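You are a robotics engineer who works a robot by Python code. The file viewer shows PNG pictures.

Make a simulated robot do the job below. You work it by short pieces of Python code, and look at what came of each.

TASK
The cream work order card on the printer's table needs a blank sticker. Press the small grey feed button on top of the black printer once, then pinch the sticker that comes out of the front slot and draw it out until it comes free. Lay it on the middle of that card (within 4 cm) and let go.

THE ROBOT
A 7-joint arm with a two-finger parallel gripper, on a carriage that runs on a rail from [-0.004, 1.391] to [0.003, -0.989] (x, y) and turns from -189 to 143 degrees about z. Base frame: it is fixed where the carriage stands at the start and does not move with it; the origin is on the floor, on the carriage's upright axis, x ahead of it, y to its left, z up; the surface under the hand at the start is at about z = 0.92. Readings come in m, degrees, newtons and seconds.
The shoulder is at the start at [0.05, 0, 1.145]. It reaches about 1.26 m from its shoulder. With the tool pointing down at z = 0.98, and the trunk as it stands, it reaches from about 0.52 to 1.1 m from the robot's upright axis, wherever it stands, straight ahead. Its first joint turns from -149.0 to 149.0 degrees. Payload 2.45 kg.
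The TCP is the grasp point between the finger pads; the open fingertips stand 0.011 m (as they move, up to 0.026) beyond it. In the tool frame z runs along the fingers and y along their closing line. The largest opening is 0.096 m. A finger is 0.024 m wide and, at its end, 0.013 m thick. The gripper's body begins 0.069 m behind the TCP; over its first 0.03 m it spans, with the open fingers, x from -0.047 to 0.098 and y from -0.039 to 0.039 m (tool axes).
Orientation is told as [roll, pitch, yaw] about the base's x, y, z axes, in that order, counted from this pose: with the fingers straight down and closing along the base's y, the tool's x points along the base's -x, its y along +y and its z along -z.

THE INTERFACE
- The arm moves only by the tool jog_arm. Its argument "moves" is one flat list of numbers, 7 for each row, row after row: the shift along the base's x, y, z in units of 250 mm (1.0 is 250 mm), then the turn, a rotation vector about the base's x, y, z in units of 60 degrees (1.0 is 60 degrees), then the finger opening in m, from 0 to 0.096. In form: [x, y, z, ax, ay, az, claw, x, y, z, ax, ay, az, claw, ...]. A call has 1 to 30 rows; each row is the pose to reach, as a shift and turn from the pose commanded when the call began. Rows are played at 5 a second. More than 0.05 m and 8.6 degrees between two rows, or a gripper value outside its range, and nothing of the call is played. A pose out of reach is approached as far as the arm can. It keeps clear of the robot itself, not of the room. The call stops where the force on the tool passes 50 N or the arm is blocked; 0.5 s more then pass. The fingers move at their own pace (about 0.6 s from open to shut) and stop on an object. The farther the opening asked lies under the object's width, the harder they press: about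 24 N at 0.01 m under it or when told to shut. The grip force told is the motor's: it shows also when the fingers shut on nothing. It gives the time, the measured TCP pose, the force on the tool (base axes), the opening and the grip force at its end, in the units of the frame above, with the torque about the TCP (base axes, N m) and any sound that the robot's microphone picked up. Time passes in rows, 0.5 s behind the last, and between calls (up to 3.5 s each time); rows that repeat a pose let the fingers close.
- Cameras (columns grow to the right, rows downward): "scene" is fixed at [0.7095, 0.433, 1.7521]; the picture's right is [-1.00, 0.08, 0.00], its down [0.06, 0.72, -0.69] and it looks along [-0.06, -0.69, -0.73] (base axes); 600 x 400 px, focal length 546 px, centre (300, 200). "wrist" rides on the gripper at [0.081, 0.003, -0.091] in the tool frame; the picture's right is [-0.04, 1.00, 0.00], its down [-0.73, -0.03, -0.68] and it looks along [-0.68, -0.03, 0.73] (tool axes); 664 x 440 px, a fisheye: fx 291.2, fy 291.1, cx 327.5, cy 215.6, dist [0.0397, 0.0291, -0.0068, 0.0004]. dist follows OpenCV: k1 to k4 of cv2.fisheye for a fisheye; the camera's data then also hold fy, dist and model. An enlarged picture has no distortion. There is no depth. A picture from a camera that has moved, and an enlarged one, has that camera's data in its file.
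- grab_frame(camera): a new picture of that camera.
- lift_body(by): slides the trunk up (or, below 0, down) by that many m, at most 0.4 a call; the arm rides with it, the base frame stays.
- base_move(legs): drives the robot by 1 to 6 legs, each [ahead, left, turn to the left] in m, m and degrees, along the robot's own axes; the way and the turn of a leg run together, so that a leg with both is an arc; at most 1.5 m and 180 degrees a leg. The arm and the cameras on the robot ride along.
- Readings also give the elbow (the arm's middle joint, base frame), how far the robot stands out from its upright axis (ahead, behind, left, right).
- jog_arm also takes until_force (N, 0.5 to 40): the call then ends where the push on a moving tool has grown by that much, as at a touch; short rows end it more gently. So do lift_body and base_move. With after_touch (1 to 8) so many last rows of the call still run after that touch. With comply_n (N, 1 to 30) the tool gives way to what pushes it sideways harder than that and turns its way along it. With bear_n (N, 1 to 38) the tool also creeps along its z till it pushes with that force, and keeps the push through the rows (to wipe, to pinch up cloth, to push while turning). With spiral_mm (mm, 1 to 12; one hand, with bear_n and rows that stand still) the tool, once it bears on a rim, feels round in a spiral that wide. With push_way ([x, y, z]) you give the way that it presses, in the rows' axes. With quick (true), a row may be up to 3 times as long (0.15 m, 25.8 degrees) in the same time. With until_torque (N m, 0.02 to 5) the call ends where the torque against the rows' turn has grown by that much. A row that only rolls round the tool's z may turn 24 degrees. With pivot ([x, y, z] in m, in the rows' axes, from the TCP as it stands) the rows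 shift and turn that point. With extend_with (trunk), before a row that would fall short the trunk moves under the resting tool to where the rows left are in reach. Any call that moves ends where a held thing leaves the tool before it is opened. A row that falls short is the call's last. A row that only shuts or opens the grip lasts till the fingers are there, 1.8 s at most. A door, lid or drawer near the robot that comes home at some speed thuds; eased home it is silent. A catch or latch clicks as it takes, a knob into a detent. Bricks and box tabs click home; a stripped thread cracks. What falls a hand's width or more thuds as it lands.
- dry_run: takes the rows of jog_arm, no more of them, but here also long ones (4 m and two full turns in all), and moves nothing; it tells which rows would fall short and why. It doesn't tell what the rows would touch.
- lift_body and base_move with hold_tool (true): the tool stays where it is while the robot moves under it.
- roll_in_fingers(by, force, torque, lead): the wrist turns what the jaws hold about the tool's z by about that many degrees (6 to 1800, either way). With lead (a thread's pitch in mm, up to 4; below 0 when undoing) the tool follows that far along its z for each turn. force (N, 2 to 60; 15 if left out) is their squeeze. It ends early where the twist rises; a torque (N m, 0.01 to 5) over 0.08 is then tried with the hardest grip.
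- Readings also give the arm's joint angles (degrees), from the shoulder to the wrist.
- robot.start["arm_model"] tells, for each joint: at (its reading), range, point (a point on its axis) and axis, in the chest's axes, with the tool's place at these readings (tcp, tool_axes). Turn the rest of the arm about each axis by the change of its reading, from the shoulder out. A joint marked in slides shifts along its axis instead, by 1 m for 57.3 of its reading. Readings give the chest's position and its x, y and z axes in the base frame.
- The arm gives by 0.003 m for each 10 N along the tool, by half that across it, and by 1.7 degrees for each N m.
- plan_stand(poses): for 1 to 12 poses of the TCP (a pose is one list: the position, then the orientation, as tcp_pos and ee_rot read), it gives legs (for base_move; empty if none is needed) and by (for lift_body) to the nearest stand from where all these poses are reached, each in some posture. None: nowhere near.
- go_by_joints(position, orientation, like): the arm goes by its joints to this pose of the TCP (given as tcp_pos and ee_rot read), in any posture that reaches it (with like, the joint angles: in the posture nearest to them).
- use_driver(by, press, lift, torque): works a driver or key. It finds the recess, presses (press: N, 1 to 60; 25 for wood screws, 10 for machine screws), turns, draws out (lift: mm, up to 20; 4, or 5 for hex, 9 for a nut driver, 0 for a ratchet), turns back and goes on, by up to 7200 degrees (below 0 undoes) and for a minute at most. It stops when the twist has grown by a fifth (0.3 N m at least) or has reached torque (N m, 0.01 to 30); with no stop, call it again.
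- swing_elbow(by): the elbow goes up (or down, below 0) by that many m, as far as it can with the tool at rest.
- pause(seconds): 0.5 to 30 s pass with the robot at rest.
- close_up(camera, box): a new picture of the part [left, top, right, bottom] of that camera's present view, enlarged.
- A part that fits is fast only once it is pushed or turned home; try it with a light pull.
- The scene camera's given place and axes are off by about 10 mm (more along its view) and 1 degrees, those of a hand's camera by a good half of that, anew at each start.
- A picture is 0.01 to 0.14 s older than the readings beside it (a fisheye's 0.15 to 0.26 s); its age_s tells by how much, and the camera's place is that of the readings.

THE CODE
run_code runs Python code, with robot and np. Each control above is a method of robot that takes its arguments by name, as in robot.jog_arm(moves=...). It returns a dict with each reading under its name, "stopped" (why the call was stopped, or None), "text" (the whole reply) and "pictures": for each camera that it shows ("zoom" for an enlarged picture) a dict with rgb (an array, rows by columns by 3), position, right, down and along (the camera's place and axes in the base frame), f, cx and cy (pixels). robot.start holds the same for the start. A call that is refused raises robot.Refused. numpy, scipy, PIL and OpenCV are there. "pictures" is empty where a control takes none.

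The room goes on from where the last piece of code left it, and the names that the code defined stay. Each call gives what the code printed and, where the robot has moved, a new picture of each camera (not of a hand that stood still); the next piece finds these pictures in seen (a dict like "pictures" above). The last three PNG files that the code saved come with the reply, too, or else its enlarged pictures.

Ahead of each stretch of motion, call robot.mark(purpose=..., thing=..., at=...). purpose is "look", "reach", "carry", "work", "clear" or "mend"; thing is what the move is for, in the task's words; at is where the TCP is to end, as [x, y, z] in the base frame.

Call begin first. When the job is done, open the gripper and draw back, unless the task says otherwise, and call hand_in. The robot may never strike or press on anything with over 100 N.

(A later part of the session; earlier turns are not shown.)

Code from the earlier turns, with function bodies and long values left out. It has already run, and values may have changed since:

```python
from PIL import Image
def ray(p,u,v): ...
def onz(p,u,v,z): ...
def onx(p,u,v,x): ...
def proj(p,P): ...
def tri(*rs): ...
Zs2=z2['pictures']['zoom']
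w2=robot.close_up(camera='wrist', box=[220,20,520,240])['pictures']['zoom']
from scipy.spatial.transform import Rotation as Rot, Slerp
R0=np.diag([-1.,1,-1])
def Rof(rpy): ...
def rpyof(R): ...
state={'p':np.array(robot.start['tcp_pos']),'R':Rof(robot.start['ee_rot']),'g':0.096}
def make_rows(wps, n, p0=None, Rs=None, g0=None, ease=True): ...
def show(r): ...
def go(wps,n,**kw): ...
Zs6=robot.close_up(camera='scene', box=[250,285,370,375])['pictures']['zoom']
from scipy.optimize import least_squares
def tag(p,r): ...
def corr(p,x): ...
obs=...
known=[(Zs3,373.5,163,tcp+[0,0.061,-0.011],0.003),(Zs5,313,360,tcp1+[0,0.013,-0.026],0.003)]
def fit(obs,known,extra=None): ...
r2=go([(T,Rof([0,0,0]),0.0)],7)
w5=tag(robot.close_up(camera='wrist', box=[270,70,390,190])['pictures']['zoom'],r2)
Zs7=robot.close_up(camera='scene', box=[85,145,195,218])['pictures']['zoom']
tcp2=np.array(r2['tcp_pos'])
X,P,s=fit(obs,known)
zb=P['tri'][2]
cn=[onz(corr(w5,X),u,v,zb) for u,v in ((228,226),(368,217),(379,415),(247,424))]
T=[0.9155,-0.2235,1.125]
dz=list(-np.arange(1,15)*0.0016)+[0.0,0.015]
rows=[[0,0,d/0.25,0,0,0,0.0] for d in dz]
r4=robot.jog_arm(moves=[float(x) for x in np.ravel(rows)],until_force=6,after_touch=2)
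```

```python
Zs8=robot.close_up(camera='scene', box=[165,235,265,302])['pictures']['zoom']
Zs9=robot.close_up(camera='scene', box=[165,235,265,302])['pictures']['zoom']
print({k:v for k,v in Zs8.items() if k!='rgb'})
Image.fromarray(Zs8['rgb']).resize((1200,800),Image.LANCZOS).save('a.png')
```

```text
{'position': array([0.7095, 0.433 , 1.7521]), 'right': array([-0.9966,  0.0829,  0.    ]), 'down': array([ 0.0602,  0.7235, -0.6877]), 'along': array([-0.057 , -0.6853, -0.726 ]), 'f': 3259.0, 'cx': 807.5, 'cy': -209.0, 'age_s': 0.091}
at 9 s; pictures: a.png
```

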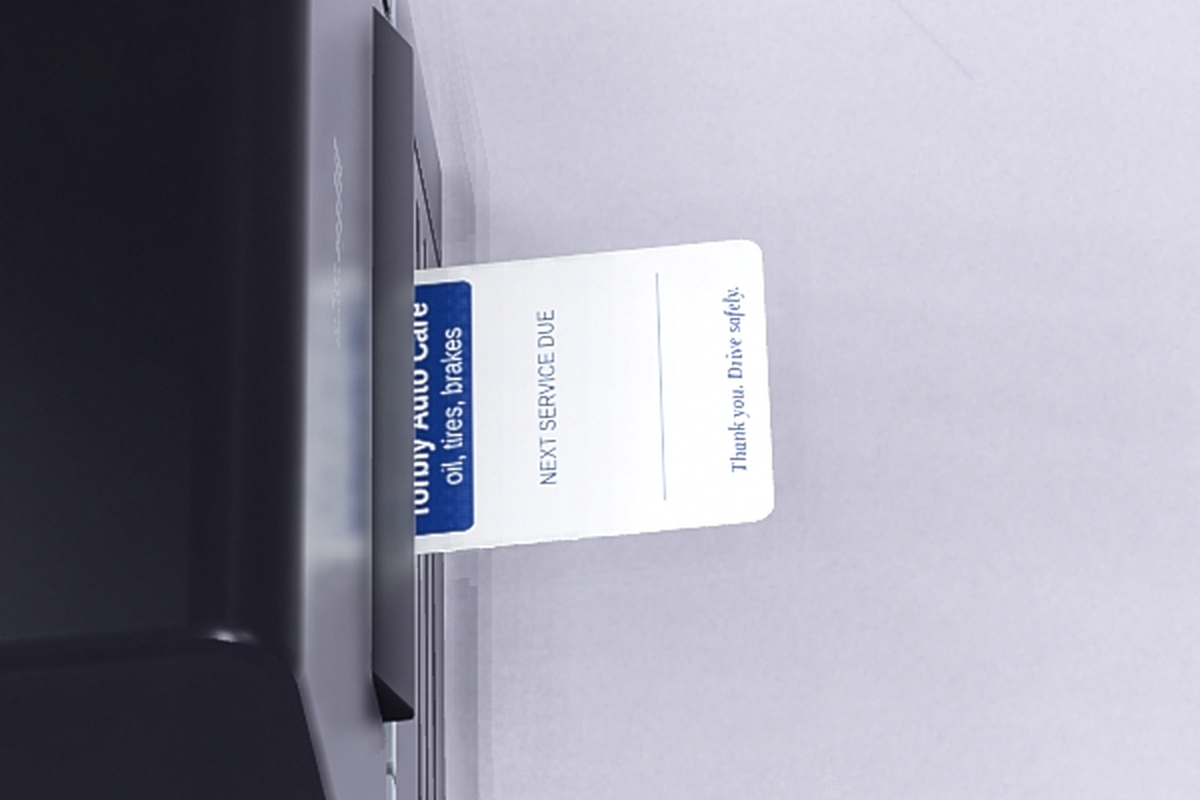

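```python
Zc=corr(Zs8,X)
for z in (0.978,0.983,0.988):
    print(z,[onz(Zc,u/2,v/2,z) for u,v in ((415,270),(760,237),(775,518),(416,554))])
print('hood',onx(Zc,413/2,718/2,0.823),onx(Zc,413/2,48/2,0.827))
C6=corr(Zs6,X)
cc=np.array([onz(C6,u,v,0.918) for u,v in ((107,226),(345,37),(480,160),(240,365))]);print(cc,cc.mean(0))
am=robot.start['arm_model']
def fk(q):
    T=np.eye(4)
    for i in range(7):
        d=q[i]-am['at'][i];a=np.array(am['axis'][i]);a=a/np.linalg.norm(a);p=np.array(am['point'][i]);M=np.eye(4)
        if am['slides'][i]: M[:3,3]=a*d/57.3
        else:
            R=Rot.from_rotvec(a*np.radians(d)).as_matrix();M[:3,:3]=R;M[:3,3]=p-R@p
        T=T@M
    return T[:3,:3]@np.array(am['tcp'])+T[:3,3]+[0.0004,0.0003,1.1449],T[:3,:3]@np.array(am['tool_axes']).T
def ik(p,R,q0):
    def f(q):
        a,b=fk(q);return np.r_[(a-p)*100,Rot.from_matrix(b@R.T).as_rotvec()*20,(q[2]-q[3]-1.5)*0.1,(q-q0)*1e-4]
    return least_squares(f,q0).x
def Rside(head,tilt,side=1):
    # tool z at heading, tilted down; side=1: camera on the right (-y)
    return Rot.from_euler('z',head,degrees=True).as_matrix()@Rot.from_euler('y',-(90-tilt),degrees=True).as_matrix()@Rot.from_euler('z',90*side,degrees=True).as_matrix()@R0
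print(Rside(0,0,1))
def sim(wps,n,p0,Rs,q0,pr=True):
    rows=make_rows(wps,n,p0,Rs,0.0);q=np.array(q0,float);prev=np.zeros(7)
    for r in rows:
        p=p0+r[:3]*0.25;R=Rot.from_rotvec(np.radians(r[3:6]*60)).as_matrix()@Rs
        q=ik(p,R,q)
        st=np.linalg.norm(r[:3]-prev[:3])*0.25;an=np.degrees((Rot.from_rotvec(np.radians(r[3:6]*60))*Rot.from_rotvec(np.radians(prev[3:6]*60)).inv()).magnitude());prev=r
        if pr: print(np.round(p,3),np.round(q,1),'step %.3f %.1f'%(st,an))
    return q
state.update(p=np.array(r4['tcp_pos']),R=Rof([0,0,0]),g=0.0)
for side in (1,-1):
    print('side',side)
    Rg=Rside(2,6,side);Rm=Slerp([0,1],Rot.from_matrix([state['R'],Rg]))
    q=sim([([0.78,-0.17,1.13],Rm(0.33).as_matrix(),0.02),([0.725,-0.135,0.992],Rg,0.03)],20,state['p'],state['R'],r4['joint angles'])
```

```text
0.978 [array([ 0.8276, -0.1678,  0.978 ]), array([ 0.7762, -0.1695,  0.978 ]), array([ 0.7743, -0.1181,  0.978 ]), array([ 0.8258, -0.1164,  0.978 ])]
0.983 [array([ 0.8268, -0.1639,  0.983 ]), array([ 0.7758, -0.1656,  0.983 ]), array([ 0.7739, -0.1146,  0.983 ]), array([ 0.8251, -0.1129,  0.983 ])]
0.988 [array([ 0.8261, -0.1601,  0.988 ]), array([ 0.7754, -0.1617,  0.988 ]), array([ 0.7735, -0.1111,  0.988 ]), array([ 0.8244, -0.1093,  0.988 ])]
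hood [ 0.823  -0.0772  0.9947] [ 0.827  -0.1987  0.9925]
[[ 0.7169 -0.0357  0.918 ]
 [ 0.615  -0.1131  0.918 ]
 [ 0.5688 -0.0515  0.918 ]
 [ 0.6709  0.0258  0.918 ]] [ 0.6429 -0.0436  0.918 ]
[[-0. -0.  1.]
 [-1.  0.  0.]
 [-0. -1. -0.]]
side 1
[ 0.903 -0.218  1.145] [  14.1  104.    13.3   11.8   -1.3 -101.7  -16.4] step 0.014 3.3
[ 0.887 -0.212  1.145] [ 13.6 104.3  12.5  11.   -2.7 -99.2 -18.7] step 0.017 4.0
[ 0.869 -0.205  1.143] [ 13.  104.6  11.6  10.1  -4.3 -96.2 -21.3] step 0.020 4.7
[ 0.849 -0.197  1.142] [ 12.3 105.   10.6   9.1  -6.  -92.7 -24.2] step 0.022 5.4
[ 0.827 -0.189  1.14 ] [ 11.6 105.2   9.5   8.   -7.6 -88.6 -27.3] step 0.023 5.9
[ 0.806 -0.181  1.136] [ 10.9 105.3   8.3   6.8  -9.1 -83.9 -30.6] step 0.023 6.5
[ 0.786 -0.172  1.132] [ 10.3 105.1   7.1   5.6 -10.5 -78.6 -34. ] step 0.022 6.9
[ 0.768 -0.165  1.125] [  9.7 104.4   6.    4.5 -11.6 -72.5 -37.6] step 0.020 7.2
[ 0.753 -0.158  1.117] [  9.3 103.3   4.9   3.4 -12.4 -65.6 -41.5] step 0.018 7.4
[ 0.742 -0.153  1.107] [  9.2 101.6   3.9   2.4 -12.8 -58.1 -45.6] step 0.016 7.6
[ 0.733 -0.149  1.095] [  9.3  99.3   3.1   1.6 -12.6 -49.9 -50.2] step 0.015 7.6
[ 0.727 -0.145  1.082] [  9.8  96.5   2.4   0.9 -11.4 -41.4 -55.4] step 0.014 7.4
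[ 0.724 -0.142  1.069] [ 10.5  93.3   1.9   0.4  -8.8 -32.7 -62.1] step 0.014 7.2
[ 0.722 -0.14   1.056] [ 11.4  90.    1.6   0.1  -3.4 -24.2 -71.4] step 0.014 6.9
[ 0.721 -0.139  1.042] [ 12.4  86.6   1.4  -0.1   8.  -16.8 -86.5] step 0.013 6.5
[ 0.722 -0.138  1.03 ] [  13.5   83.5    1.4   -0.1   32.3  -11.5 -114.4] step 0.013 5.9
[ 0.722 -0.137  1.018] [  14.6   80.7    1.4   -0.1   69.2  -10.6 -154.7] step 0.012 5.4
[ 0.723 -0.136  1.008] [  15.7   78.3    1.5    0.    95.3  -13.5 -183.9] step 0.010 4.7
[ 0.724 -0.135  0.999] [  16.5   76.4    1.7    0.2  107.8  -17.4 -199.1] step 0.009 4.0
[ 0.725 -0.135  0.992] [  17.3   74.9    1.8    0.3  113.7  -21.  -207.3] step 0.007 3.3
side -1
[ 0.903 -0.218  1.145] [  14.9  103.9   13.4   11.9    2.3 -102.6  -12.4] step 0.014 3.2
[ 0.887 -0.212  1.145] [  15.5  104.2   12.8   11.3    5.  -101.2  -10. ] step 0.017 3.9
[ 0.869 -0.205  1.143] [ 16.1 104.4  12.   10.5   8.1 -99.4  -7.2] step 0.020 4.6
[ 0.849 -0.197  1.142] [ 16.9 104.7  11.1   9.6  11.5 -97.2  -4.2] step 0.022 5.2
[ 0.827 -0.189  1.14 ] [ 17.7 104.8  10.1   8.6  15.1 -94.5  -1.1] step 0.023 5.8
[ 0.806 -0.181  1.136] [ 18.6 104.7   9.1   7.6  18.8 -91.2   2.1] step 0.023 6.3
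[ 0.786 -0.172  1.132] [ 19.6 104.4   8.    6.5  22.7 -87.2   5.2] step 0.022 6.7
[ 0.768 -0.165  1.125] [ 20.5 103.7   7.    5.5  26.5 -82.6   8.1] step 0.020 7.1
[ 0.753 -0.158  1.117] [ 21.3 102.6   6.    4.5  30.4 -77.4  10.7] step 0.018 7.3
[ 0.742 -0.153  1.107] [ 21.9 100.9   5.    3.5  34.4 -71.5  12.8] step 0.016 7.4
[ 0.733 -0.149  1.095] [ 22.4  98.7   4.2   2.7  38.5 -65.   14.3] step 0.015 7.4
[ 0.727 -0.145  1.082] [ 22.6  96.1   3.5   2.   42.9 -58.3  15.1] step 0.014 7.3
[ 0.724 -0.142  1.069] [ 22.5  93.2   2.9   1.4  47.9 -51.3  14.9] step 0.014 7.1
[ 0.722 -0.14   1.056] [ 22.1  90.1   2.5   1.   53.6 -44.5  13.5] step 0.014 6.7
[ 0.721 -0.139  1.042] [ 21.5  86.9   2.2   0.7  60.6 -38.1  10.6] step 0.013 6.3
[ 0.722 -0.138  1.03 ] [ 20.7  83.8   2.    0.5  68.9 -32.5   6. ] step 0.013 5.8
[ 0.722 -0.137  1.018] [ 19.8  81.    1.9   0.4  79.  -27.8  -0.6] step 0.012 5.2
[ 0.723 -0.136  1.008] [ 18.9  78.6   1.8   0.3  90.4 -24.4  -9. ] step 0.010 4.6
[ 0.724 -0.135  0.999] [ 18.1  76.5   1.8   0.3 102.5 -22.2 -18.3] step 0.009 3.9
[ 0.725 -0.135  0.992] [ 17.3  74.8   1.8   0.3 113.8 -21.  -27.3] step 0.007 3.2
at 9 s; pictures: none, as the robot has not moved
```

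```python
Rg=Rside(2,4,-1);Rm=Slerp([0,1],Rot.from_matrix([state['R'],Rg]))
T=[0.730,-0.142,0.988]
wps=[([0.785,-0.172,1.13],Rm(0.33).as_matrix(),0.015),(T,Rg,0.03)]
rows=make_rows(wps,20)
d=robot.dry_run(moves=[float(x) for x in rows.ravel()]);print(d['text'])
if 'every row is in reach' in d['text']:
    robot.mark(purpose='reach',thing='sticker',at=T)
    r5=go(wps,20)
    W3=tag(robot.grab_frame(camera='wrist')['pictures']['wrist'],r5)
    w6=tag(robot.close_up(camera='wrist', box=[230,40,430,240])['pictures']['zoom'],r5)
    Zs10=robot.close_up(camera='scene', box=[180,220,330,320])['pictures']['zoom']
```

```text
every row is in reach
t: 14.1
tcp_pos: [0.7303, -0.1414, 0.9885]
ee_rot: [85.9, 0.0, -88.1]
contact_force: [0.1, 0.6, -0.4]
moment: [-0.01, -0.02, 0.0]
grip_width: 0.0295
grip_force: 0.0
joint angles: [17.7, 73.7, 2.0, 0.7, 120.2, -22.8, -33.8]
elbow: [0.4258, -0.1182, 1.0268]
joints allow a turn about the tool's z of: [200.0, -140.0]
trunk travel left (down, up): [-0.65, 0.06]
robot x, y, heading: [0.0031, 0.0005, -0.1]
stands out: [0.758, 0.267, 1.601, 1.2]
chest position: [0.0004, 0.0003, 1.1449]
chest axes: [[1.0, 0.0, 0.0], [0.0, 1.0, 0.0], [0.0, 0.0, 1.0]]
at 14 s; pictures: scene, wrist, 032_zoom.png, 033_zoom.png
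```

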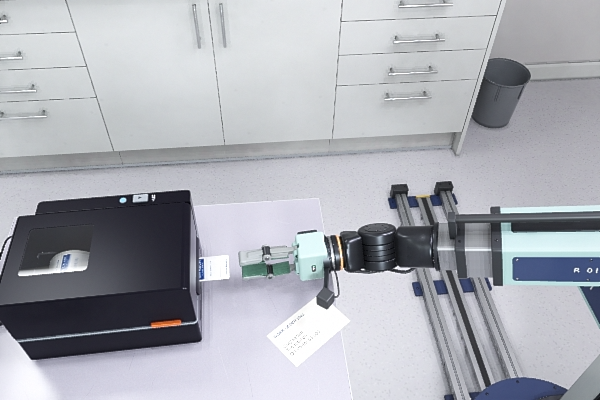

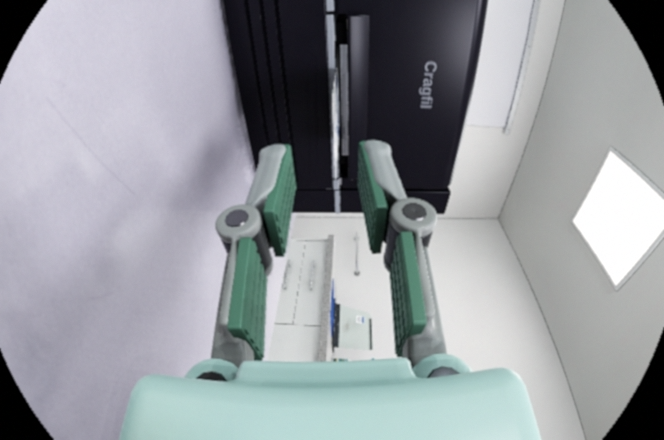

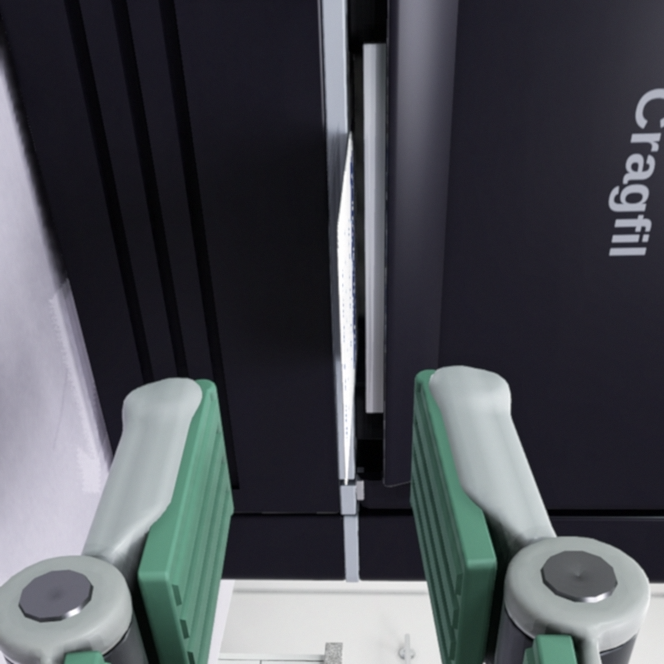

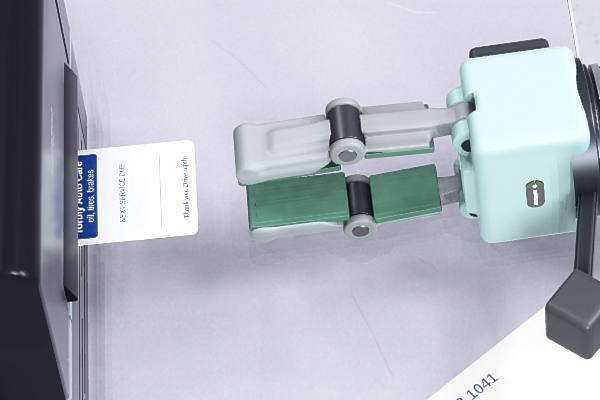

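```python
c6=corr(w6,X);c10=corr(Zs10,X)
print('near tip',tri(ray(c6,338,232),ray(c10,198,233)))
print('far tip',tri(ray(c6,346,483),ray(c10,193,139)))
print('near root',onx(c6,352,131,0.825))
tp=np.array(r5['tcp_pos']);Rt=Rof(r5['ee_rot'])
for nm,(u,v) in {'lowpad':(214,382),'uppad':(418,374)}.items():
    o,d=ray(c6,u,v);o=Rt.T@(o-tp);d=Rt.T@d;print(nm,o+d*(0.011-o[0])/d[0])
for nm,(u,v) in {'lowpad':(231,513),'uppad':(412,505)}.items():
    o,d=ray(c6,u,v);o=Rt.T@(o-tp);d=Rt.T@d;print(nm,o+d*(-0.011-o[0])/d[0])
print('lower pad tip scene',onz(c10,247,186,0.972),onz(c10,250,229,0.972))
print(Rt)
w7=tag(robot.close_up(camera='wrist', box=[280,55,390,200])['pictures']['zoom'],r5)
cen=cc.mean(0)
for head,tilt in ((37,35),(45,35),(50,35),(55,30),(60,30)):
    R=Rside(head,tilt,-1);h=np.array([np.cos(np.radians(head)),np.sin(np.radians(head)),0])
    p=cen-h*0.033+[0,0,0.03]
    print(head,tilt,p,np.round(ik(p,R,r5['joint angles']),1),np.round(ik(p-0.03*h,R,r5['joint angles']),1))
```

```text
near tip (array([ 0.7735, -0.1098,  0.9905]), [0.00016661348837222536, 0.00016661348837221566])
far tip (array([ 0.7759, -0.1582,  0.9911]), [0.0012323855927812608, 0.0012323855927810917])
near root [ 0.825  -0.1076  0.9907]
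lowpad [ 0.011  -0.0153  0.0346]
uppad [0.011  0.017  0.0343]
lowpad [-0.011  -0.0148  0.0291]
uppad [-0.011   0.0163  0.0293]
lower pad tip scene [ 0.7532 -0.1461  0.972 ] [ 0.7524 -0.1228  0.972 ]
[[-0.0332  0.0715  0.9969]
 [ 0.9995  0.0024  0.0331]
 [ 0.      0.9974 -0.0715]]
37 35 [ 0.6165 -0.0635  0.948 ] [ 21.9  81.    0.8  -0.7  54.5 -59.5  11. ] [ 25.2  80.7   0.4  -1.1  55.2 -62.    8.5]
45 35 [ 0.6195 -0.0669  0.948 ] [ 23.5  81.5   1.6   0.1  55.6 -67.5   5.4] [ 26.9  81.3   1.3  -0.2  55.8 -70.2   3.2]
50 35 [ 0.6217 -0.0689  0.948 ] [ 24.2  81.7   2.1   0.6  55.8 -72.3   2.2] [ 27.5  81.6   1.9   0.4  55.9 -75.    0.2]
55 30 [ 0.624  -0.0706  0.948 ] [ 25.7  80.3   2.6   1.1  61.2 -77.2  -3.9] [ 29.   80.2   2.5   1.   61.  -80.   -5.6]
60 30 [ 0.6264 -0.0722  0.948 ] [ 26.   80.6   3.1   1.6  60.8 -81.9  -6.2] [ 29.2  80.6   3.1   1.6  60.4 -84.6  -7.8]
at 14 s; pictures: 035_zoom.png
```

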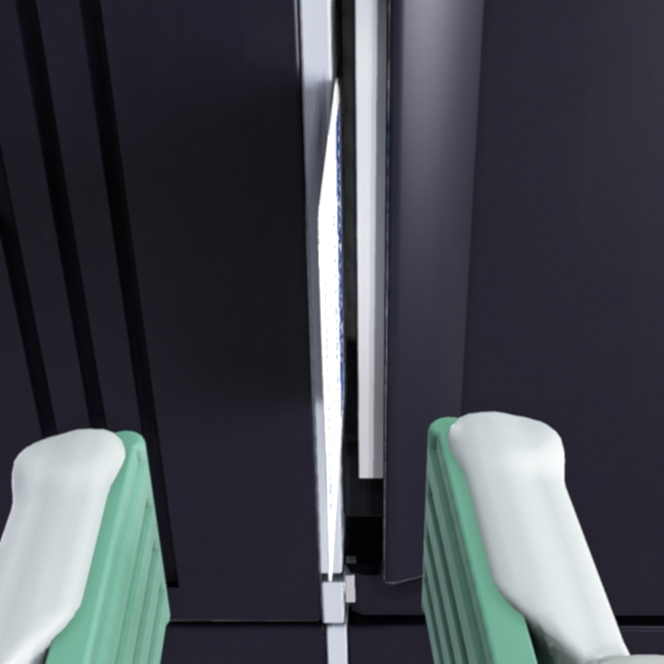

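```python
Rg=Rside(2,1,-1)
T=[0.7685,-0.139,0.990]
robot.mark(purpose='reach',thing='sticker',at=T)
rows=make_rows([(T,Rg,0.02)],5)
last=rows[-1].copy();last[6]=0.0
rows=np.vstack([rows,last,last])
r6=robot.jog_arm(moves=[float(x) for x in rows.ravel()]);print(r6['text'])
state.update(p=np.array(T),R=Rg,g=0.0)
w8=tag(robot.close_up(camera='wrist', box=[250,40,410,240])['pictures']['zoom'],r6)
Zs11=robot.close_up(camera='scene', box=[180,230,300,310])['pictures']['zoom']
```

```text
t: 16.4
tcp_pos: [0.7669, -0.1378, 0.989]
ee_rot: [89.0, 0.0, -88.1]
contact_force: [0.3, 0.0, 0.6]
mean force: [0.43, 0.19, 0.09]
moment: [0.01, -0.03, -0.02]
grip_width: 0.0004
grip_force: 19.0
joint angles: [16.1, 73.8, 3.0, 1.7, 128.7, -23.3, -41.4]
elbow: [0.4598, -0.1183, 1.0241]
joints allow a turn about the tool's z of: [210.0, -130.0]
trunk travel left (down, up): [-0.65, 0.06]
robot x, y, heading: [0.0031, 0.0005, -0.1]
stands out: [0.793, 0.267, 1.601, 1.2]
chest position: [0.0004, 0.0003, 1.1449]
chest axes: [[1.0, 0.0, 0.0], [0.0, 1.0, 0.0], [0.0, 0.0, 1.0]]
at 16 s; pictures: scene, wrist, 037_zoom.png, 038_zoom.png
```

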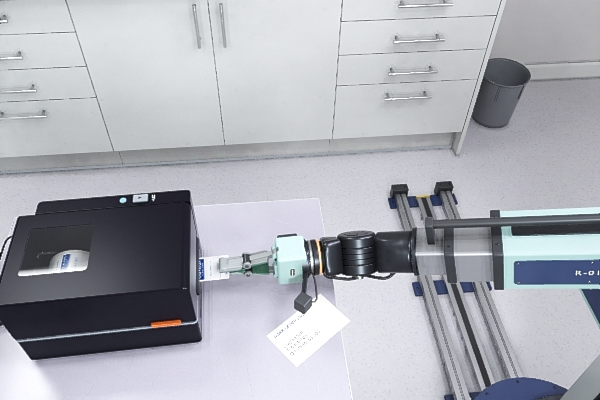

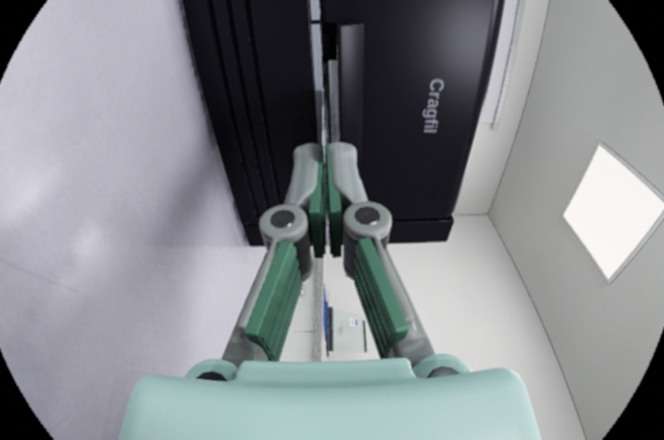

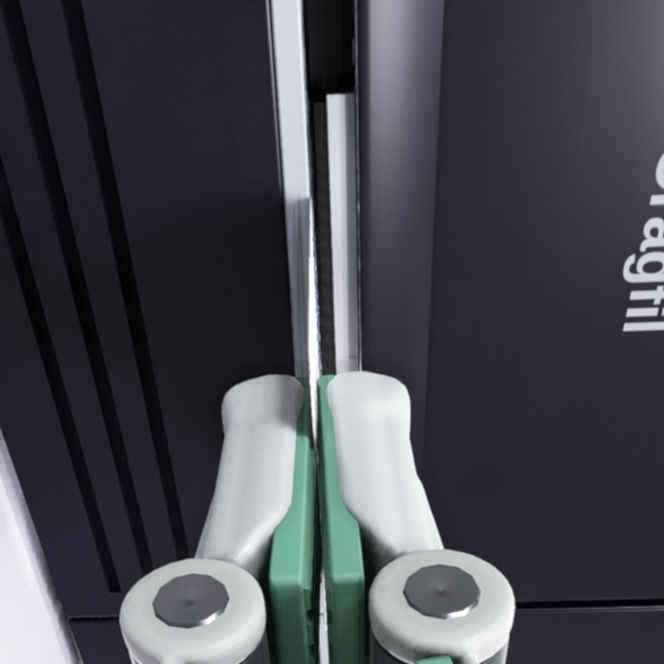

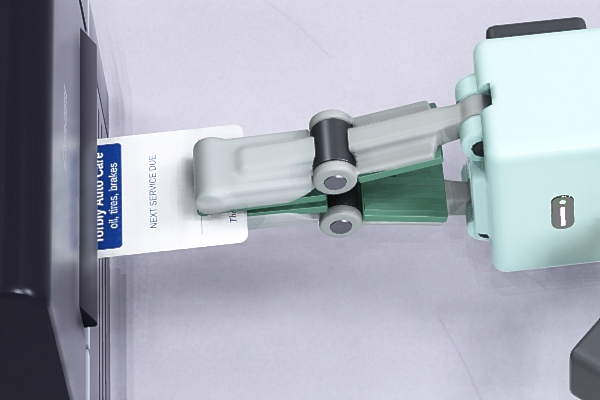

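```python
h=np.array([np.cos(np.radians(2)),np.sin(np.radians(2)),0])
T=state['p']-0.045*h
robot.mark(purpose='work',thing='sticker',at=[float(x) for x in T])
r7=go([(T,Rg,0.0)],8)
w9=tag(robot.close_up(camera='wrist', box=[250,40,410,240])['pictures']['zoom'],r7)
Zs12=robot.close_up(camera='scene', box=[180,230,300,310])['pictures']['zoom']
```

```text
t: 18.4
tcp_pos: [0.7227, -0.1399, 0.9904]
ee_rot: [89.0, 0.0, -88.1]
contact_force: [-0.5, 0.0, 0.3]
moment: [0.0, 0.05, 0.0]
grip_width: 0.0004
grip_force: 19.3
joint angles: [17.8, 72.6, 1.9, 0.6, 128.2, -25.3, -41.4]
elbow: [0.4151, -0.1169, 1.026]
joints allow a turn about the tool's z of: [210.0, -130.0]
trunk travel left (down, up): [-0.65, 0.06]
robot x, y, heading: [0.0031, 0.0005, -0.1]
stands out: [0.749, 0.267, 1.601, 1.2]
chest position: [0.0004, 0.0003, 1.1449]
chest axes: [[1.0, 0.0, 0.0], [0.0, 1.0, 0.0], [0.0, 0.0, 1.0]]
at 18 s; pictures: scene, wrist, 041_zoom.png, 042_zoom.png
```

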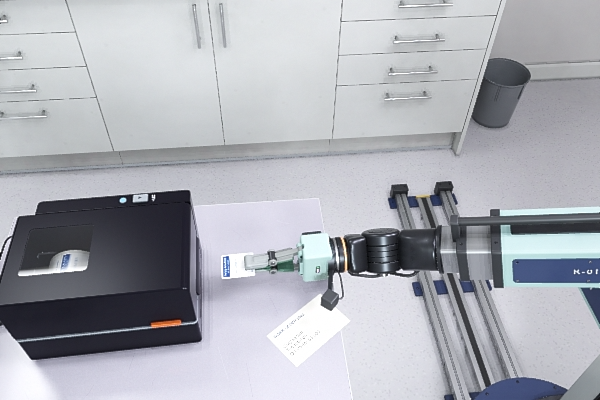

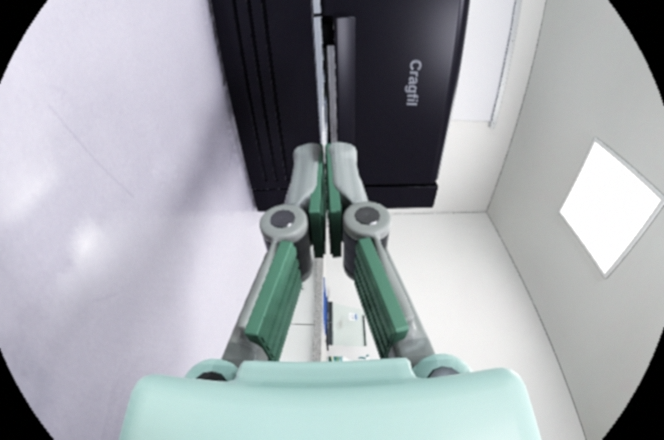

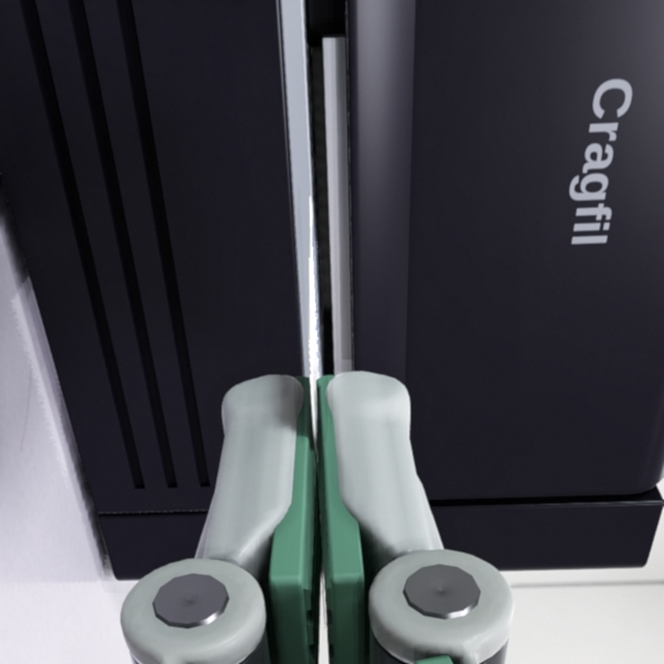

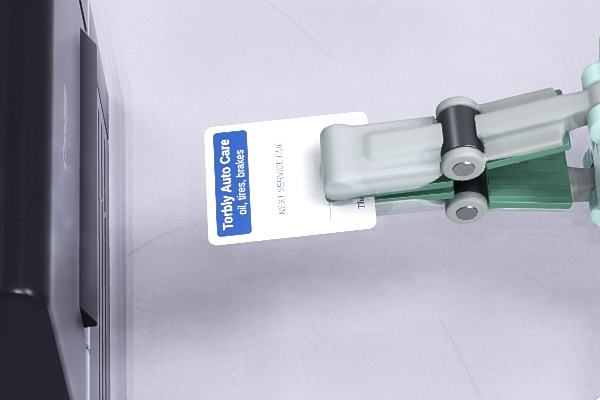

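```python
tp7=np.array(r7['tcp_pos']);Rt7=Rof(r7['ee_rot'])
obs['sN']=[(w6,338,232),(Zs10,198,233)]
obs['sF']=[(w6,346,483),(Zs10,193,139)]
obs['vL1'].append((w6,237,487)) if False else None
tp5=np.array(r5['tcp_pos']);Rt5=Rof(r5['ee_rot'])
known2=known+[(Zs10,248.5,207.5,tp5+Rt5@np.array([0,-0.0148,0.024]),0.002)]
def extra(x,P): return [(P['sN'][2]-0.9893)/0.001,(P['sF'][2]-0.9893)/0.001]
X,P,s=fit(obs,known2,extra)
print(X,s.cost)
for k in ('A','B','C','sN','sF','tri','gapR'): print(k,P[k])
c12=corr(Zs12,X)
for u,v in ((204,127),(208,246),(377,227),(367,110)):
    Q=onz(c12,u,v,0.9897);print(Q,Rt7.T@(Q-tp7))
zc=P['A'][2]
cc=np.array([onz(corr(Zs6,X),u,v,zc) for u,v in ((107,226),(345,37),(480,160),(240,365))]);cen=cc.mean(0);print(cen,[np.linalg.norm(cc[i]-cc[(i+1)%4]) for i in range(4)])
head=38;Rp=Rside(head,45,-1);h=np.array([np.cos(np.radians(head)),np.sin(np.radians(head)),0])
Tp=cen-0.017*h;Tp[2]=0.92+0.046+0.012
Rm=Slerp([0,1],Rot.from_matrix([state['R'],Rp]))
wps=[((state['p']+Tp)/2+[0.008,0.006,0.008],Rm(0.55).as_matrix(),0.0),(Tp,Rp,0.0)]
sim(wps,11,state['p'],state['R'],r7['joint angles'])
print(robot.dry_run(moves=[float(x) for x in make_rows(wps,11).ravel()])['text'])
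print(ik(Tp-[0,0,0.011]-0.04*Rp[:,2],Rp,r7['joint angles']))
```

```text
[ 0.0021  0.0041  0.0102  0.0051  0.0076 -0.0098 -0.0068  0.0005  0.0038
 -0.0085 -0.0039  0.0032] 15.483492986687608
A [ 0.7173 -0.0363  0.9197]
B [ 0.6161 -0.1133  0.9197]
C [ 0.5703 -0.0525  0.9197]
sN [ 0.7753 -0.1129  0.9895]
sF [ 0.7778 -0.1616  0.9897]
tri [ 0.9142 -0.2219  1.0874]
gapR [ 0.8283 -0.0753  0.9834]
[ 0.7904 -0.1626  0.9897] [-0.0249  0.0005  0.067 ]
[ 0.7888 -0.1114  0.9897] [0.0263 0.0005 0.067 ]
[ 0.7311 -0.1143  0.9897] [ 0.0253 -0.0005  0.0092]
[ 0.7327 -0.1652  0.9897] [-0.0256 -0.0005  0.0092]
[ 0.6445 -0.0446  0.9197] [np.float64(0.12793326104670077), np.float64(0.07712711157131341), np.float64(0.12803240890605405), np.float64(0.0768379694655997)]
[ 0.72  -0.136  0.991] [ 18.3  73.5   1.9   0.4 118.6 -25.4 -33.2] step 0.006 3.1
[ 0.716 -0.129  0.992] [ 18.7  74.9   1.7   0.2 106.2 -26.  -22.6] step 0.008 4.2
[ 0.711 -0.12   0.993] [ 19.1  76.7   1.6   0.1  92.3 -27.9 -10.8] step 0.010 5.2
[ 0.704 -0.111  0.993] [ 19.3  78.8   1.5  -0.   79.  -31.5   0.2] step 0.012 5.9
[ 0.695 -0.101  0.993] [ 19.5  80.9   1.4  -0.1  68.  -36.5   8.8] step 0.013 6.4
[ 0.684 -0.091  0.992] [ 19.5  82.9   1.4  -0.1  59.4 -42.3  14.9] step 0.015 6.6
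[ 0.672 -0.082  0.989] [ 19.4  84.6   1.4  -0.1  53.  -48.3  18.8] step 0.016 6.4
[ 0.66  -0.073  0.986] [ 19.1  86.    1.4  -0.1  48.2 -53.9  21.3] step 0.016 5.9
[ 0.648 -0.066  0.983] [ 18.8  87.1   1.4  -0.1  44.6 -58.7  22.9] step 0.014 5.2
[ 0.638 -0.06   0.98 ] [ 18.4  87.9   1.4  -0.1  42.  -62.6  23.8] step 0.012 4.2
[ 0.631 -0.055  0.978] [ 18.   88.4   1.4  -0.1  40.1 -65.5  24.3] step 0.009 3.1
every row is in reach
[ 20.8939  90.4325   0.9944  -0.5056  40.4658 -68.9022  23.4061]
at 18 s; pictures: scene, wrist
```

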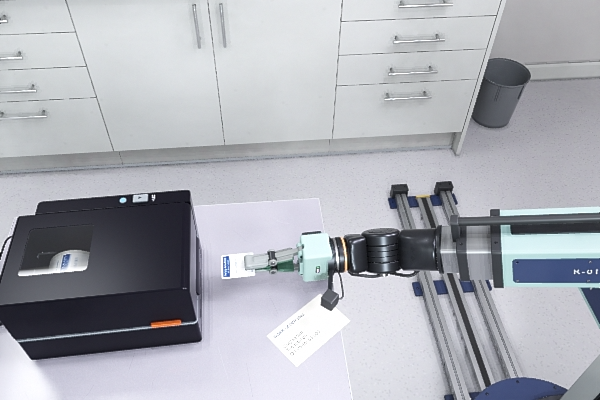

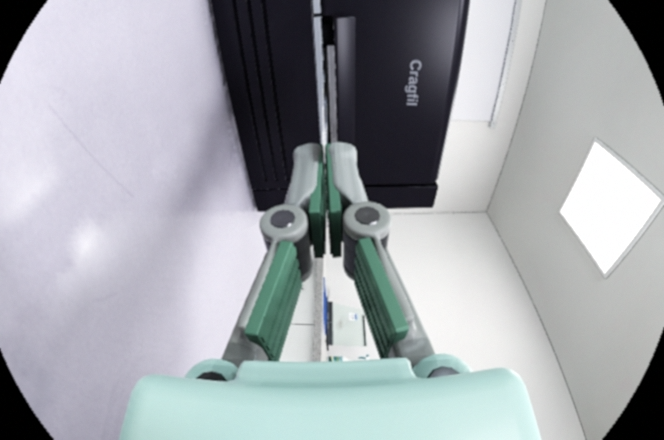

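```python
robot.mark(purpose='carry',thing='sticker',at=[float(x) for x in Tp])
r8=go(wps,11)
W4=tag(robot.grab_frame(camera='wrist')['pictures']['wrist'],r8)
w10=tag(robot.close_up(camera='wrist', box=[210,20,410,220])['pictures']['zoom'],r8)
Zs13=robot.close_up(camera='scene', box=[250,285,370,375])['pictures']['zoom']
```

```text
t: 21.2
tcp_pos: [0.6312, -0.054, 0.9781]
ee_rot: [45.0, 0.2, -52.1]
contact_force: [0.9, 0.1, -0.1]
moment: [0.03, 0.03, 0.01]
grip_width: 0.0004
grip_force: 19.1
joint angles: [17.9, 88.4, 1.1, 0.2, 40.1, -65.4, 24.5]
elbow: [0.4173, -0.1176, 1.1321]
joints allow a turn about the tool's z of: [140.0, -190.0]
trunk travel left (down, up): [-0.65, 0.06]
robot x, y, heading: [0.0031, 0.0005, -0.1]
stands out: [0.659, 0.267, 1.601, 1.2]
chest position: [0.0004, 0.0003, 1.1449]
chest axes: [[1.0, 0.0, 0.0], [0.0, 1.0, 0.0], [0.0, 0.0, 1.0]]
at 21 s; pictures: scene, wrist, 048_zoom.png, 049_zoom.png
```

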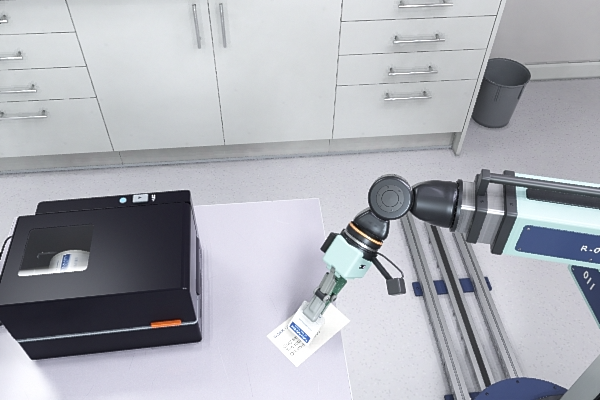

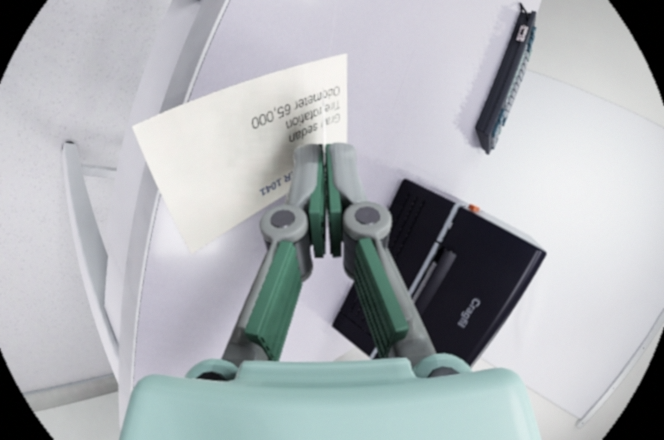

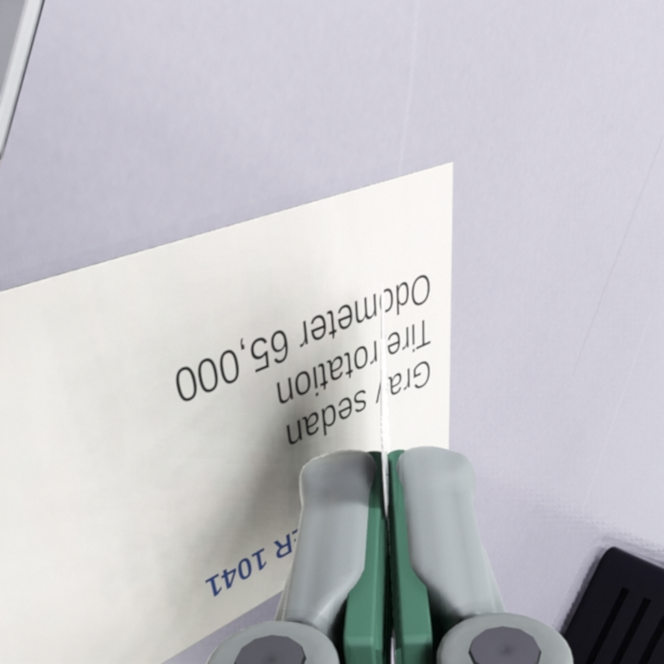

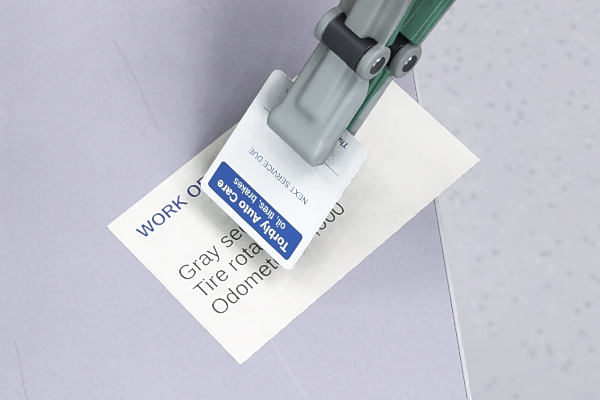

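```python
tp8=np.array(r8['tcp_pos']);Rt8=Rof(r8['ee_rot'])
obs['D']=[(w10,453,162),(Zs13,240,364)]
obs['C']=[(Zs6,480,160),(w2,290,190),(W4,132.5,127)]
obs['B']=[(Zs6,345,37),(w2,107,358),(W4,192,251)]
def extra(x,P):
    o,d=ray(corr(w10,x),380,290); n=Rt8[:,1]
    o2,d2=ray(corr(w10,x),385,452)
    return [(P['sN'][2]-0.9893)/0.001,(P['sF'][2]-0.9893)/0.001,(P['D'][2]-P['A'][2])/0.0005,((o2+d2*0.125-tp8)@n)/0.0005]
X,P,s=fit(obs,known2,extra)
print(X,s.cost)
for k in ('A','B','C','D','sN','sF'): print(k,P[k])
c13=corr(Zs13,X)
for u,v in ((198,199),(290,271),(369,148),(276,66)):
    o,d=ray(c13,u,v);n=Rt8[:,1];Q=o+d*((tp8-o)@n)/(d@n);print(Q,Rt8.T@(Q-tp8))
# where the sticker's plane meets the card: between 'd' and 'o' of Odometer
Q=onz(corr(Zs6,X),230,300,P['A'][2]);print('plane meets card',Q,Rt8.T@(Q-tp8))
print(onz(corr(w10,X),381,300,P['A'][2]))
print((P['A']+P['B']+P['C']+P['D'])/4)
```

```text
[ 0.0003  0.0039  0.0112  0.0054  0.0043 -0.0096 -0.0071 -0.0001  0.0033
 -0.0093 -0.0072  0.0021] 20.469682689792375
A [ 0.7187 -0.0364  0.9197]
B [ 0.6176 -0.1134  0.919 ]
C [ 0.5712 -0.0532  0.9199]
D [0.6728 0.0241 0.9195]
sN [ 0.7762 -0.1141  0.9891]
sF [ 0.7786 -0.1633  0.9893]
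[ 0.6838 -0.0407  0.9283] [-0.022   0.      0.0703]
[ 0.6518 -0.0052  0.932 ] [ 0.0257 -0.      0.0654]
[ 0.6203 -0.0308  0.9726] [ 0.025 -0.     0.008]
[ 0.6512 -0.0698  0.9719] [-0.0247 -0.      0.0086]
plane meets card [ 0.6748 -0.0019  0.9197] [0.0142 0.0056 0.0883]
[ 0.6678 -0.0062  0.9197]
[ 0.6451 -0.0447  0.9195]
at 21 s; pictures: none, as the robot has not moved
```

```python
T1=state['p']+np.array([0.001,0.0,-0.010])
robot.mark(purpose='carry',thing='sticker',at=[float(x) for x in T1])
r9=go([(T1,Rp,0.0)],3)
Zs14=robot.close_up(camera='scene', box=[250,285,370,375])['pictures']['zoom']
if r9['stopped'] is None and abs(r9['contact_force'][2])<3:
    T2=T1-0.034*Rp[:,2]
    robot.mark(purpose='clear',thing='sticker',at=[float(x) for x in T2])
    rows=np.vstack([[0,0,0,0,0,0,0.012],make_rows([(T2,Rp,0.02)],6,g0=0.012)])
    r10=robot.jog_arm(moves=[float(x) for x in rows.ravel()]);print(r10['text'])
    state.update(p=T2,R=Rp,g=0.02)
    Zs15=robot.close_up(camera='scene', box=[250,285,370,375])['pictures']['zoom']
    w11=tag(robot.close_up(camera='wrist', box=[170,20,410,260])['pictures']['zoom'],r10)
```

```text
t: 22.1
tcp_pos: [0.6306, -0.0542, 0.9683]
ee_rot: [44.9, 0.0, -52.1]
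contact_force: [0.1, 0.2, 0.1]
moment: [-0.01, -0.02, 0.0]
grip_width: 0.0004
grip_force: 19.3
joint angles: [17.9, 87.2, 1.1, 0.2, 40.5, -64.5, 23.7]
elbow: [0.4153, -0.1156, 1.1266]
joints allow a turn about the tool's z of: [140.0, -190.0]
trunk travel left (down, up): [-0.65, 0.06]
robot x, y, heading: [0.0031, 0.0005, -0.1]
stands out: [0.659, 0.267, 1.601, 1.2]
chest position: [0.0004, 0.0003, 1.1449]
chest axes: [[1.0, 0.0, 0.0], [0.0, 1.0, 0.0], [0.0, 0.0, 1.0]]
t: 24.4
tcp_pos: [0.6119, -0.0688, 0.9931]
ee_rot: [44.9, 0.0, -52.1]
contact_force: [-0.3, 0.1, 1.0]
moment: [-0.03, 0.04, -0.03]
grip_width: 0.02
grip_force: 0.0
joint angles: [20.3, 90.1, 0.5, 0.1, 40.3, -68.3, 23.8]
elbow: [0.3986, -0.1314, 1.1457]
joints allow a turn about the tool's z of: [140.0, -190.0]
trunk travel left (down, up): [-0.65, 0.06]
robot x, y, heading: [0.0031, 0.0005, -0.1]
stands out: [0.647, 0.267, 1.601, 1.2]
chest position: [0.0004, 0.0003, 1.1449]
chest axes: [[1.0, 0.0, 0.0], [0.0, 1.0, 0.0], [0.0, 0.0, 1.0]]
at 24 s; pictures: scene, wrist, 052_zoom.png, 054_zoom.png, 055_zoom.png
```

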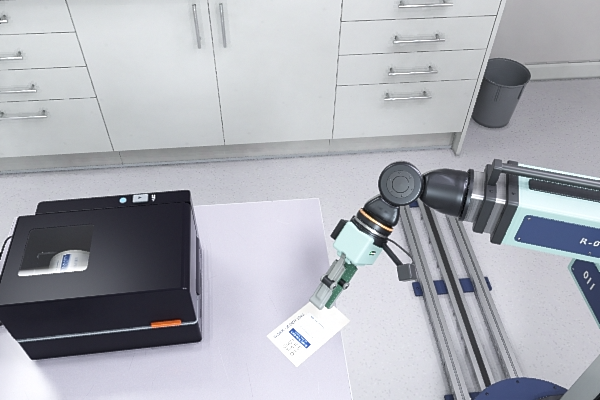

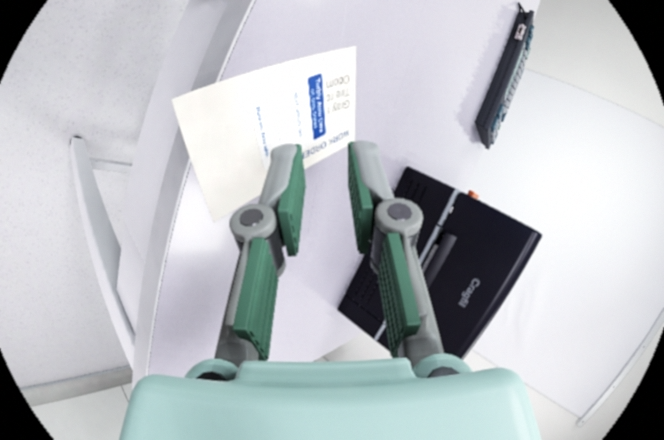

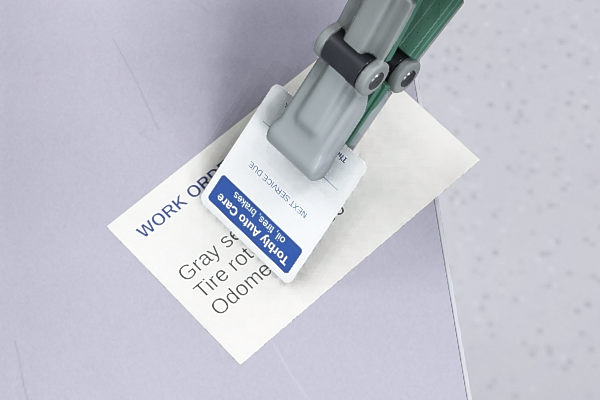

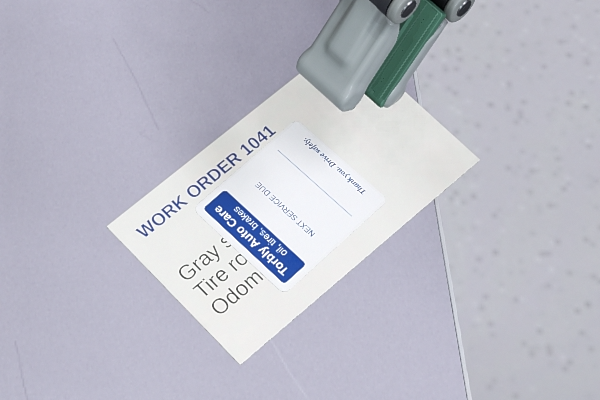

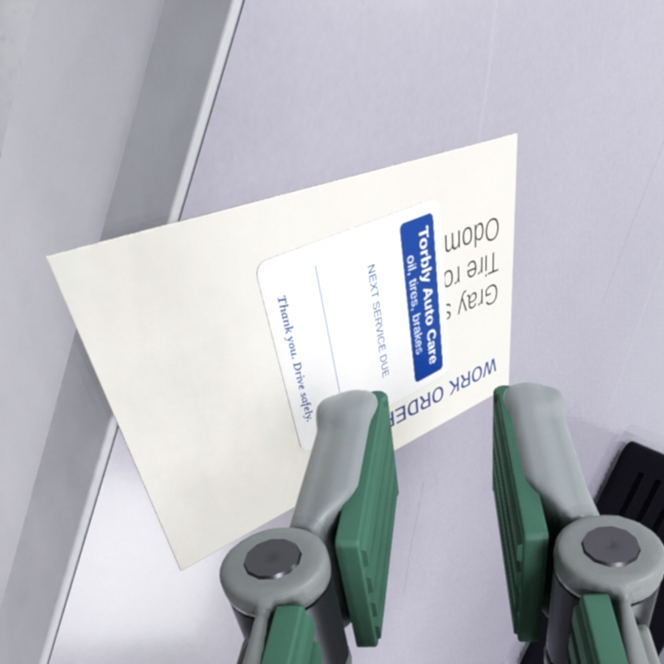

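```python
T3=state['p']+np.array([0,-0.01,0.09])
robot.mark(purpose='clear',thing='sticker',at=[float(x) for x in T3])
r11=go([(T3,Rp,0.096)],5)
Zs16=robot.close_up(camera='scene', box=[250,285,370,375])['pictures']['zoom']
Zs17=robot.close_up(camera='scene', box=[0,170,240,370])['pictures']['zoom']
c=corr(Zs15,X)
st=np.mean([onz(c,u,v,0.92) for u,v in ((193,208),(285,294),(386,200),(294,119))],0)
cd=np.mean([onz(c,u,v,0.92) for u,v in ((107,226),(480,160))],0)
print(st,cd,np.linalg.norm(st-cd))
```

```text
t: 25.8
tcp_pos: [0.6132, -0.0794, 1.0832]
ee_rot: [44.7, 0.0, -52.2]
contact_force: [-0.1, 0.0, -0.3]
moment: [0.03, 0.01, 0.0]
grip_width: 0.096
grip_force: 0.1
joint angles: [21.4, 100.9, 0.9, 0.5, 38.3, -77.5, 30.1]
elbow: [0.402, -0.1372, 1.218]
joints allow a turn about the tool's z of: [140.0, -200.0]
trunk travel left (down, up): [-0.65, 0.06]
robot x, y, heading: [0.0031, 0.0005, -0.1]
stands out: [0.66, 0.267, 1.601, 1.2]
chest position: [0.0004, 0.0003, 1.1449]
chest axes: [[1.0, 0.0, 0.0], [0.0, 1.0, 0.0], [0.0, 0.0, 1.0]]
[ 0.6482 -0.04    0.92  ] [ 0.6454 -0.0448  0.92  ] 0.005513081766771266
at 26 s; pictures: scene, wrist, 058_zoom.png, 059_zoom.png
```

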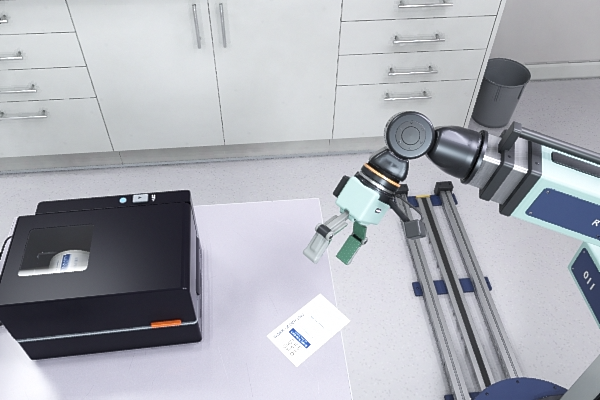

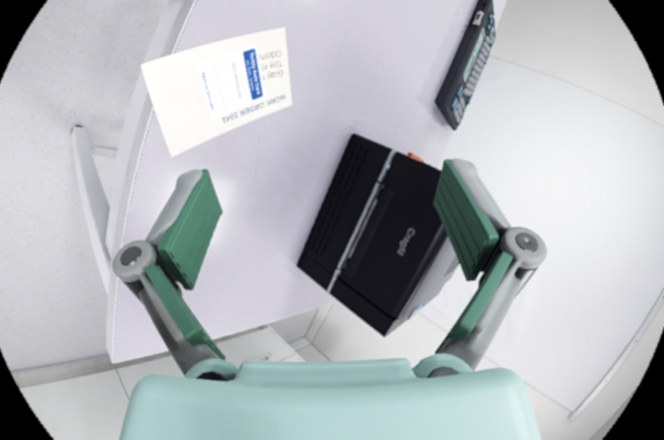

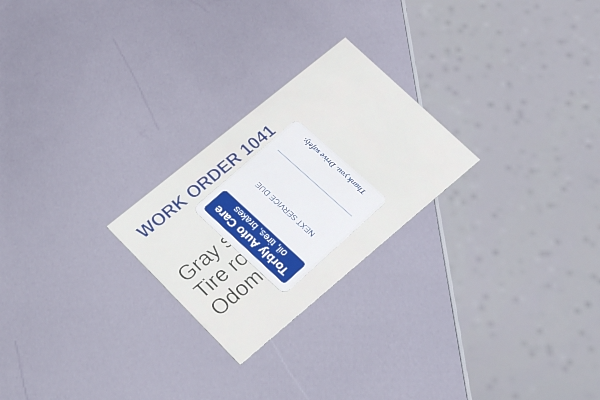

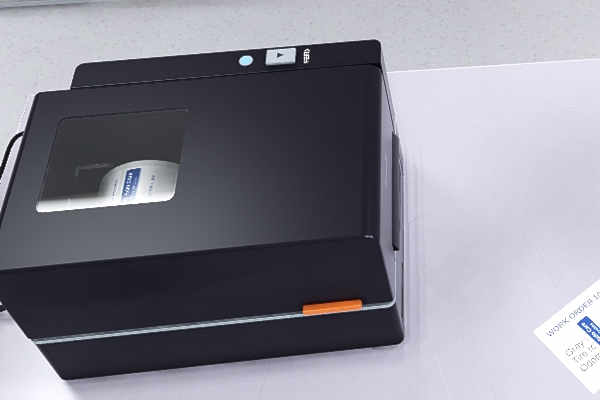

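Request:
hand_in()

```text
Handed in.
```

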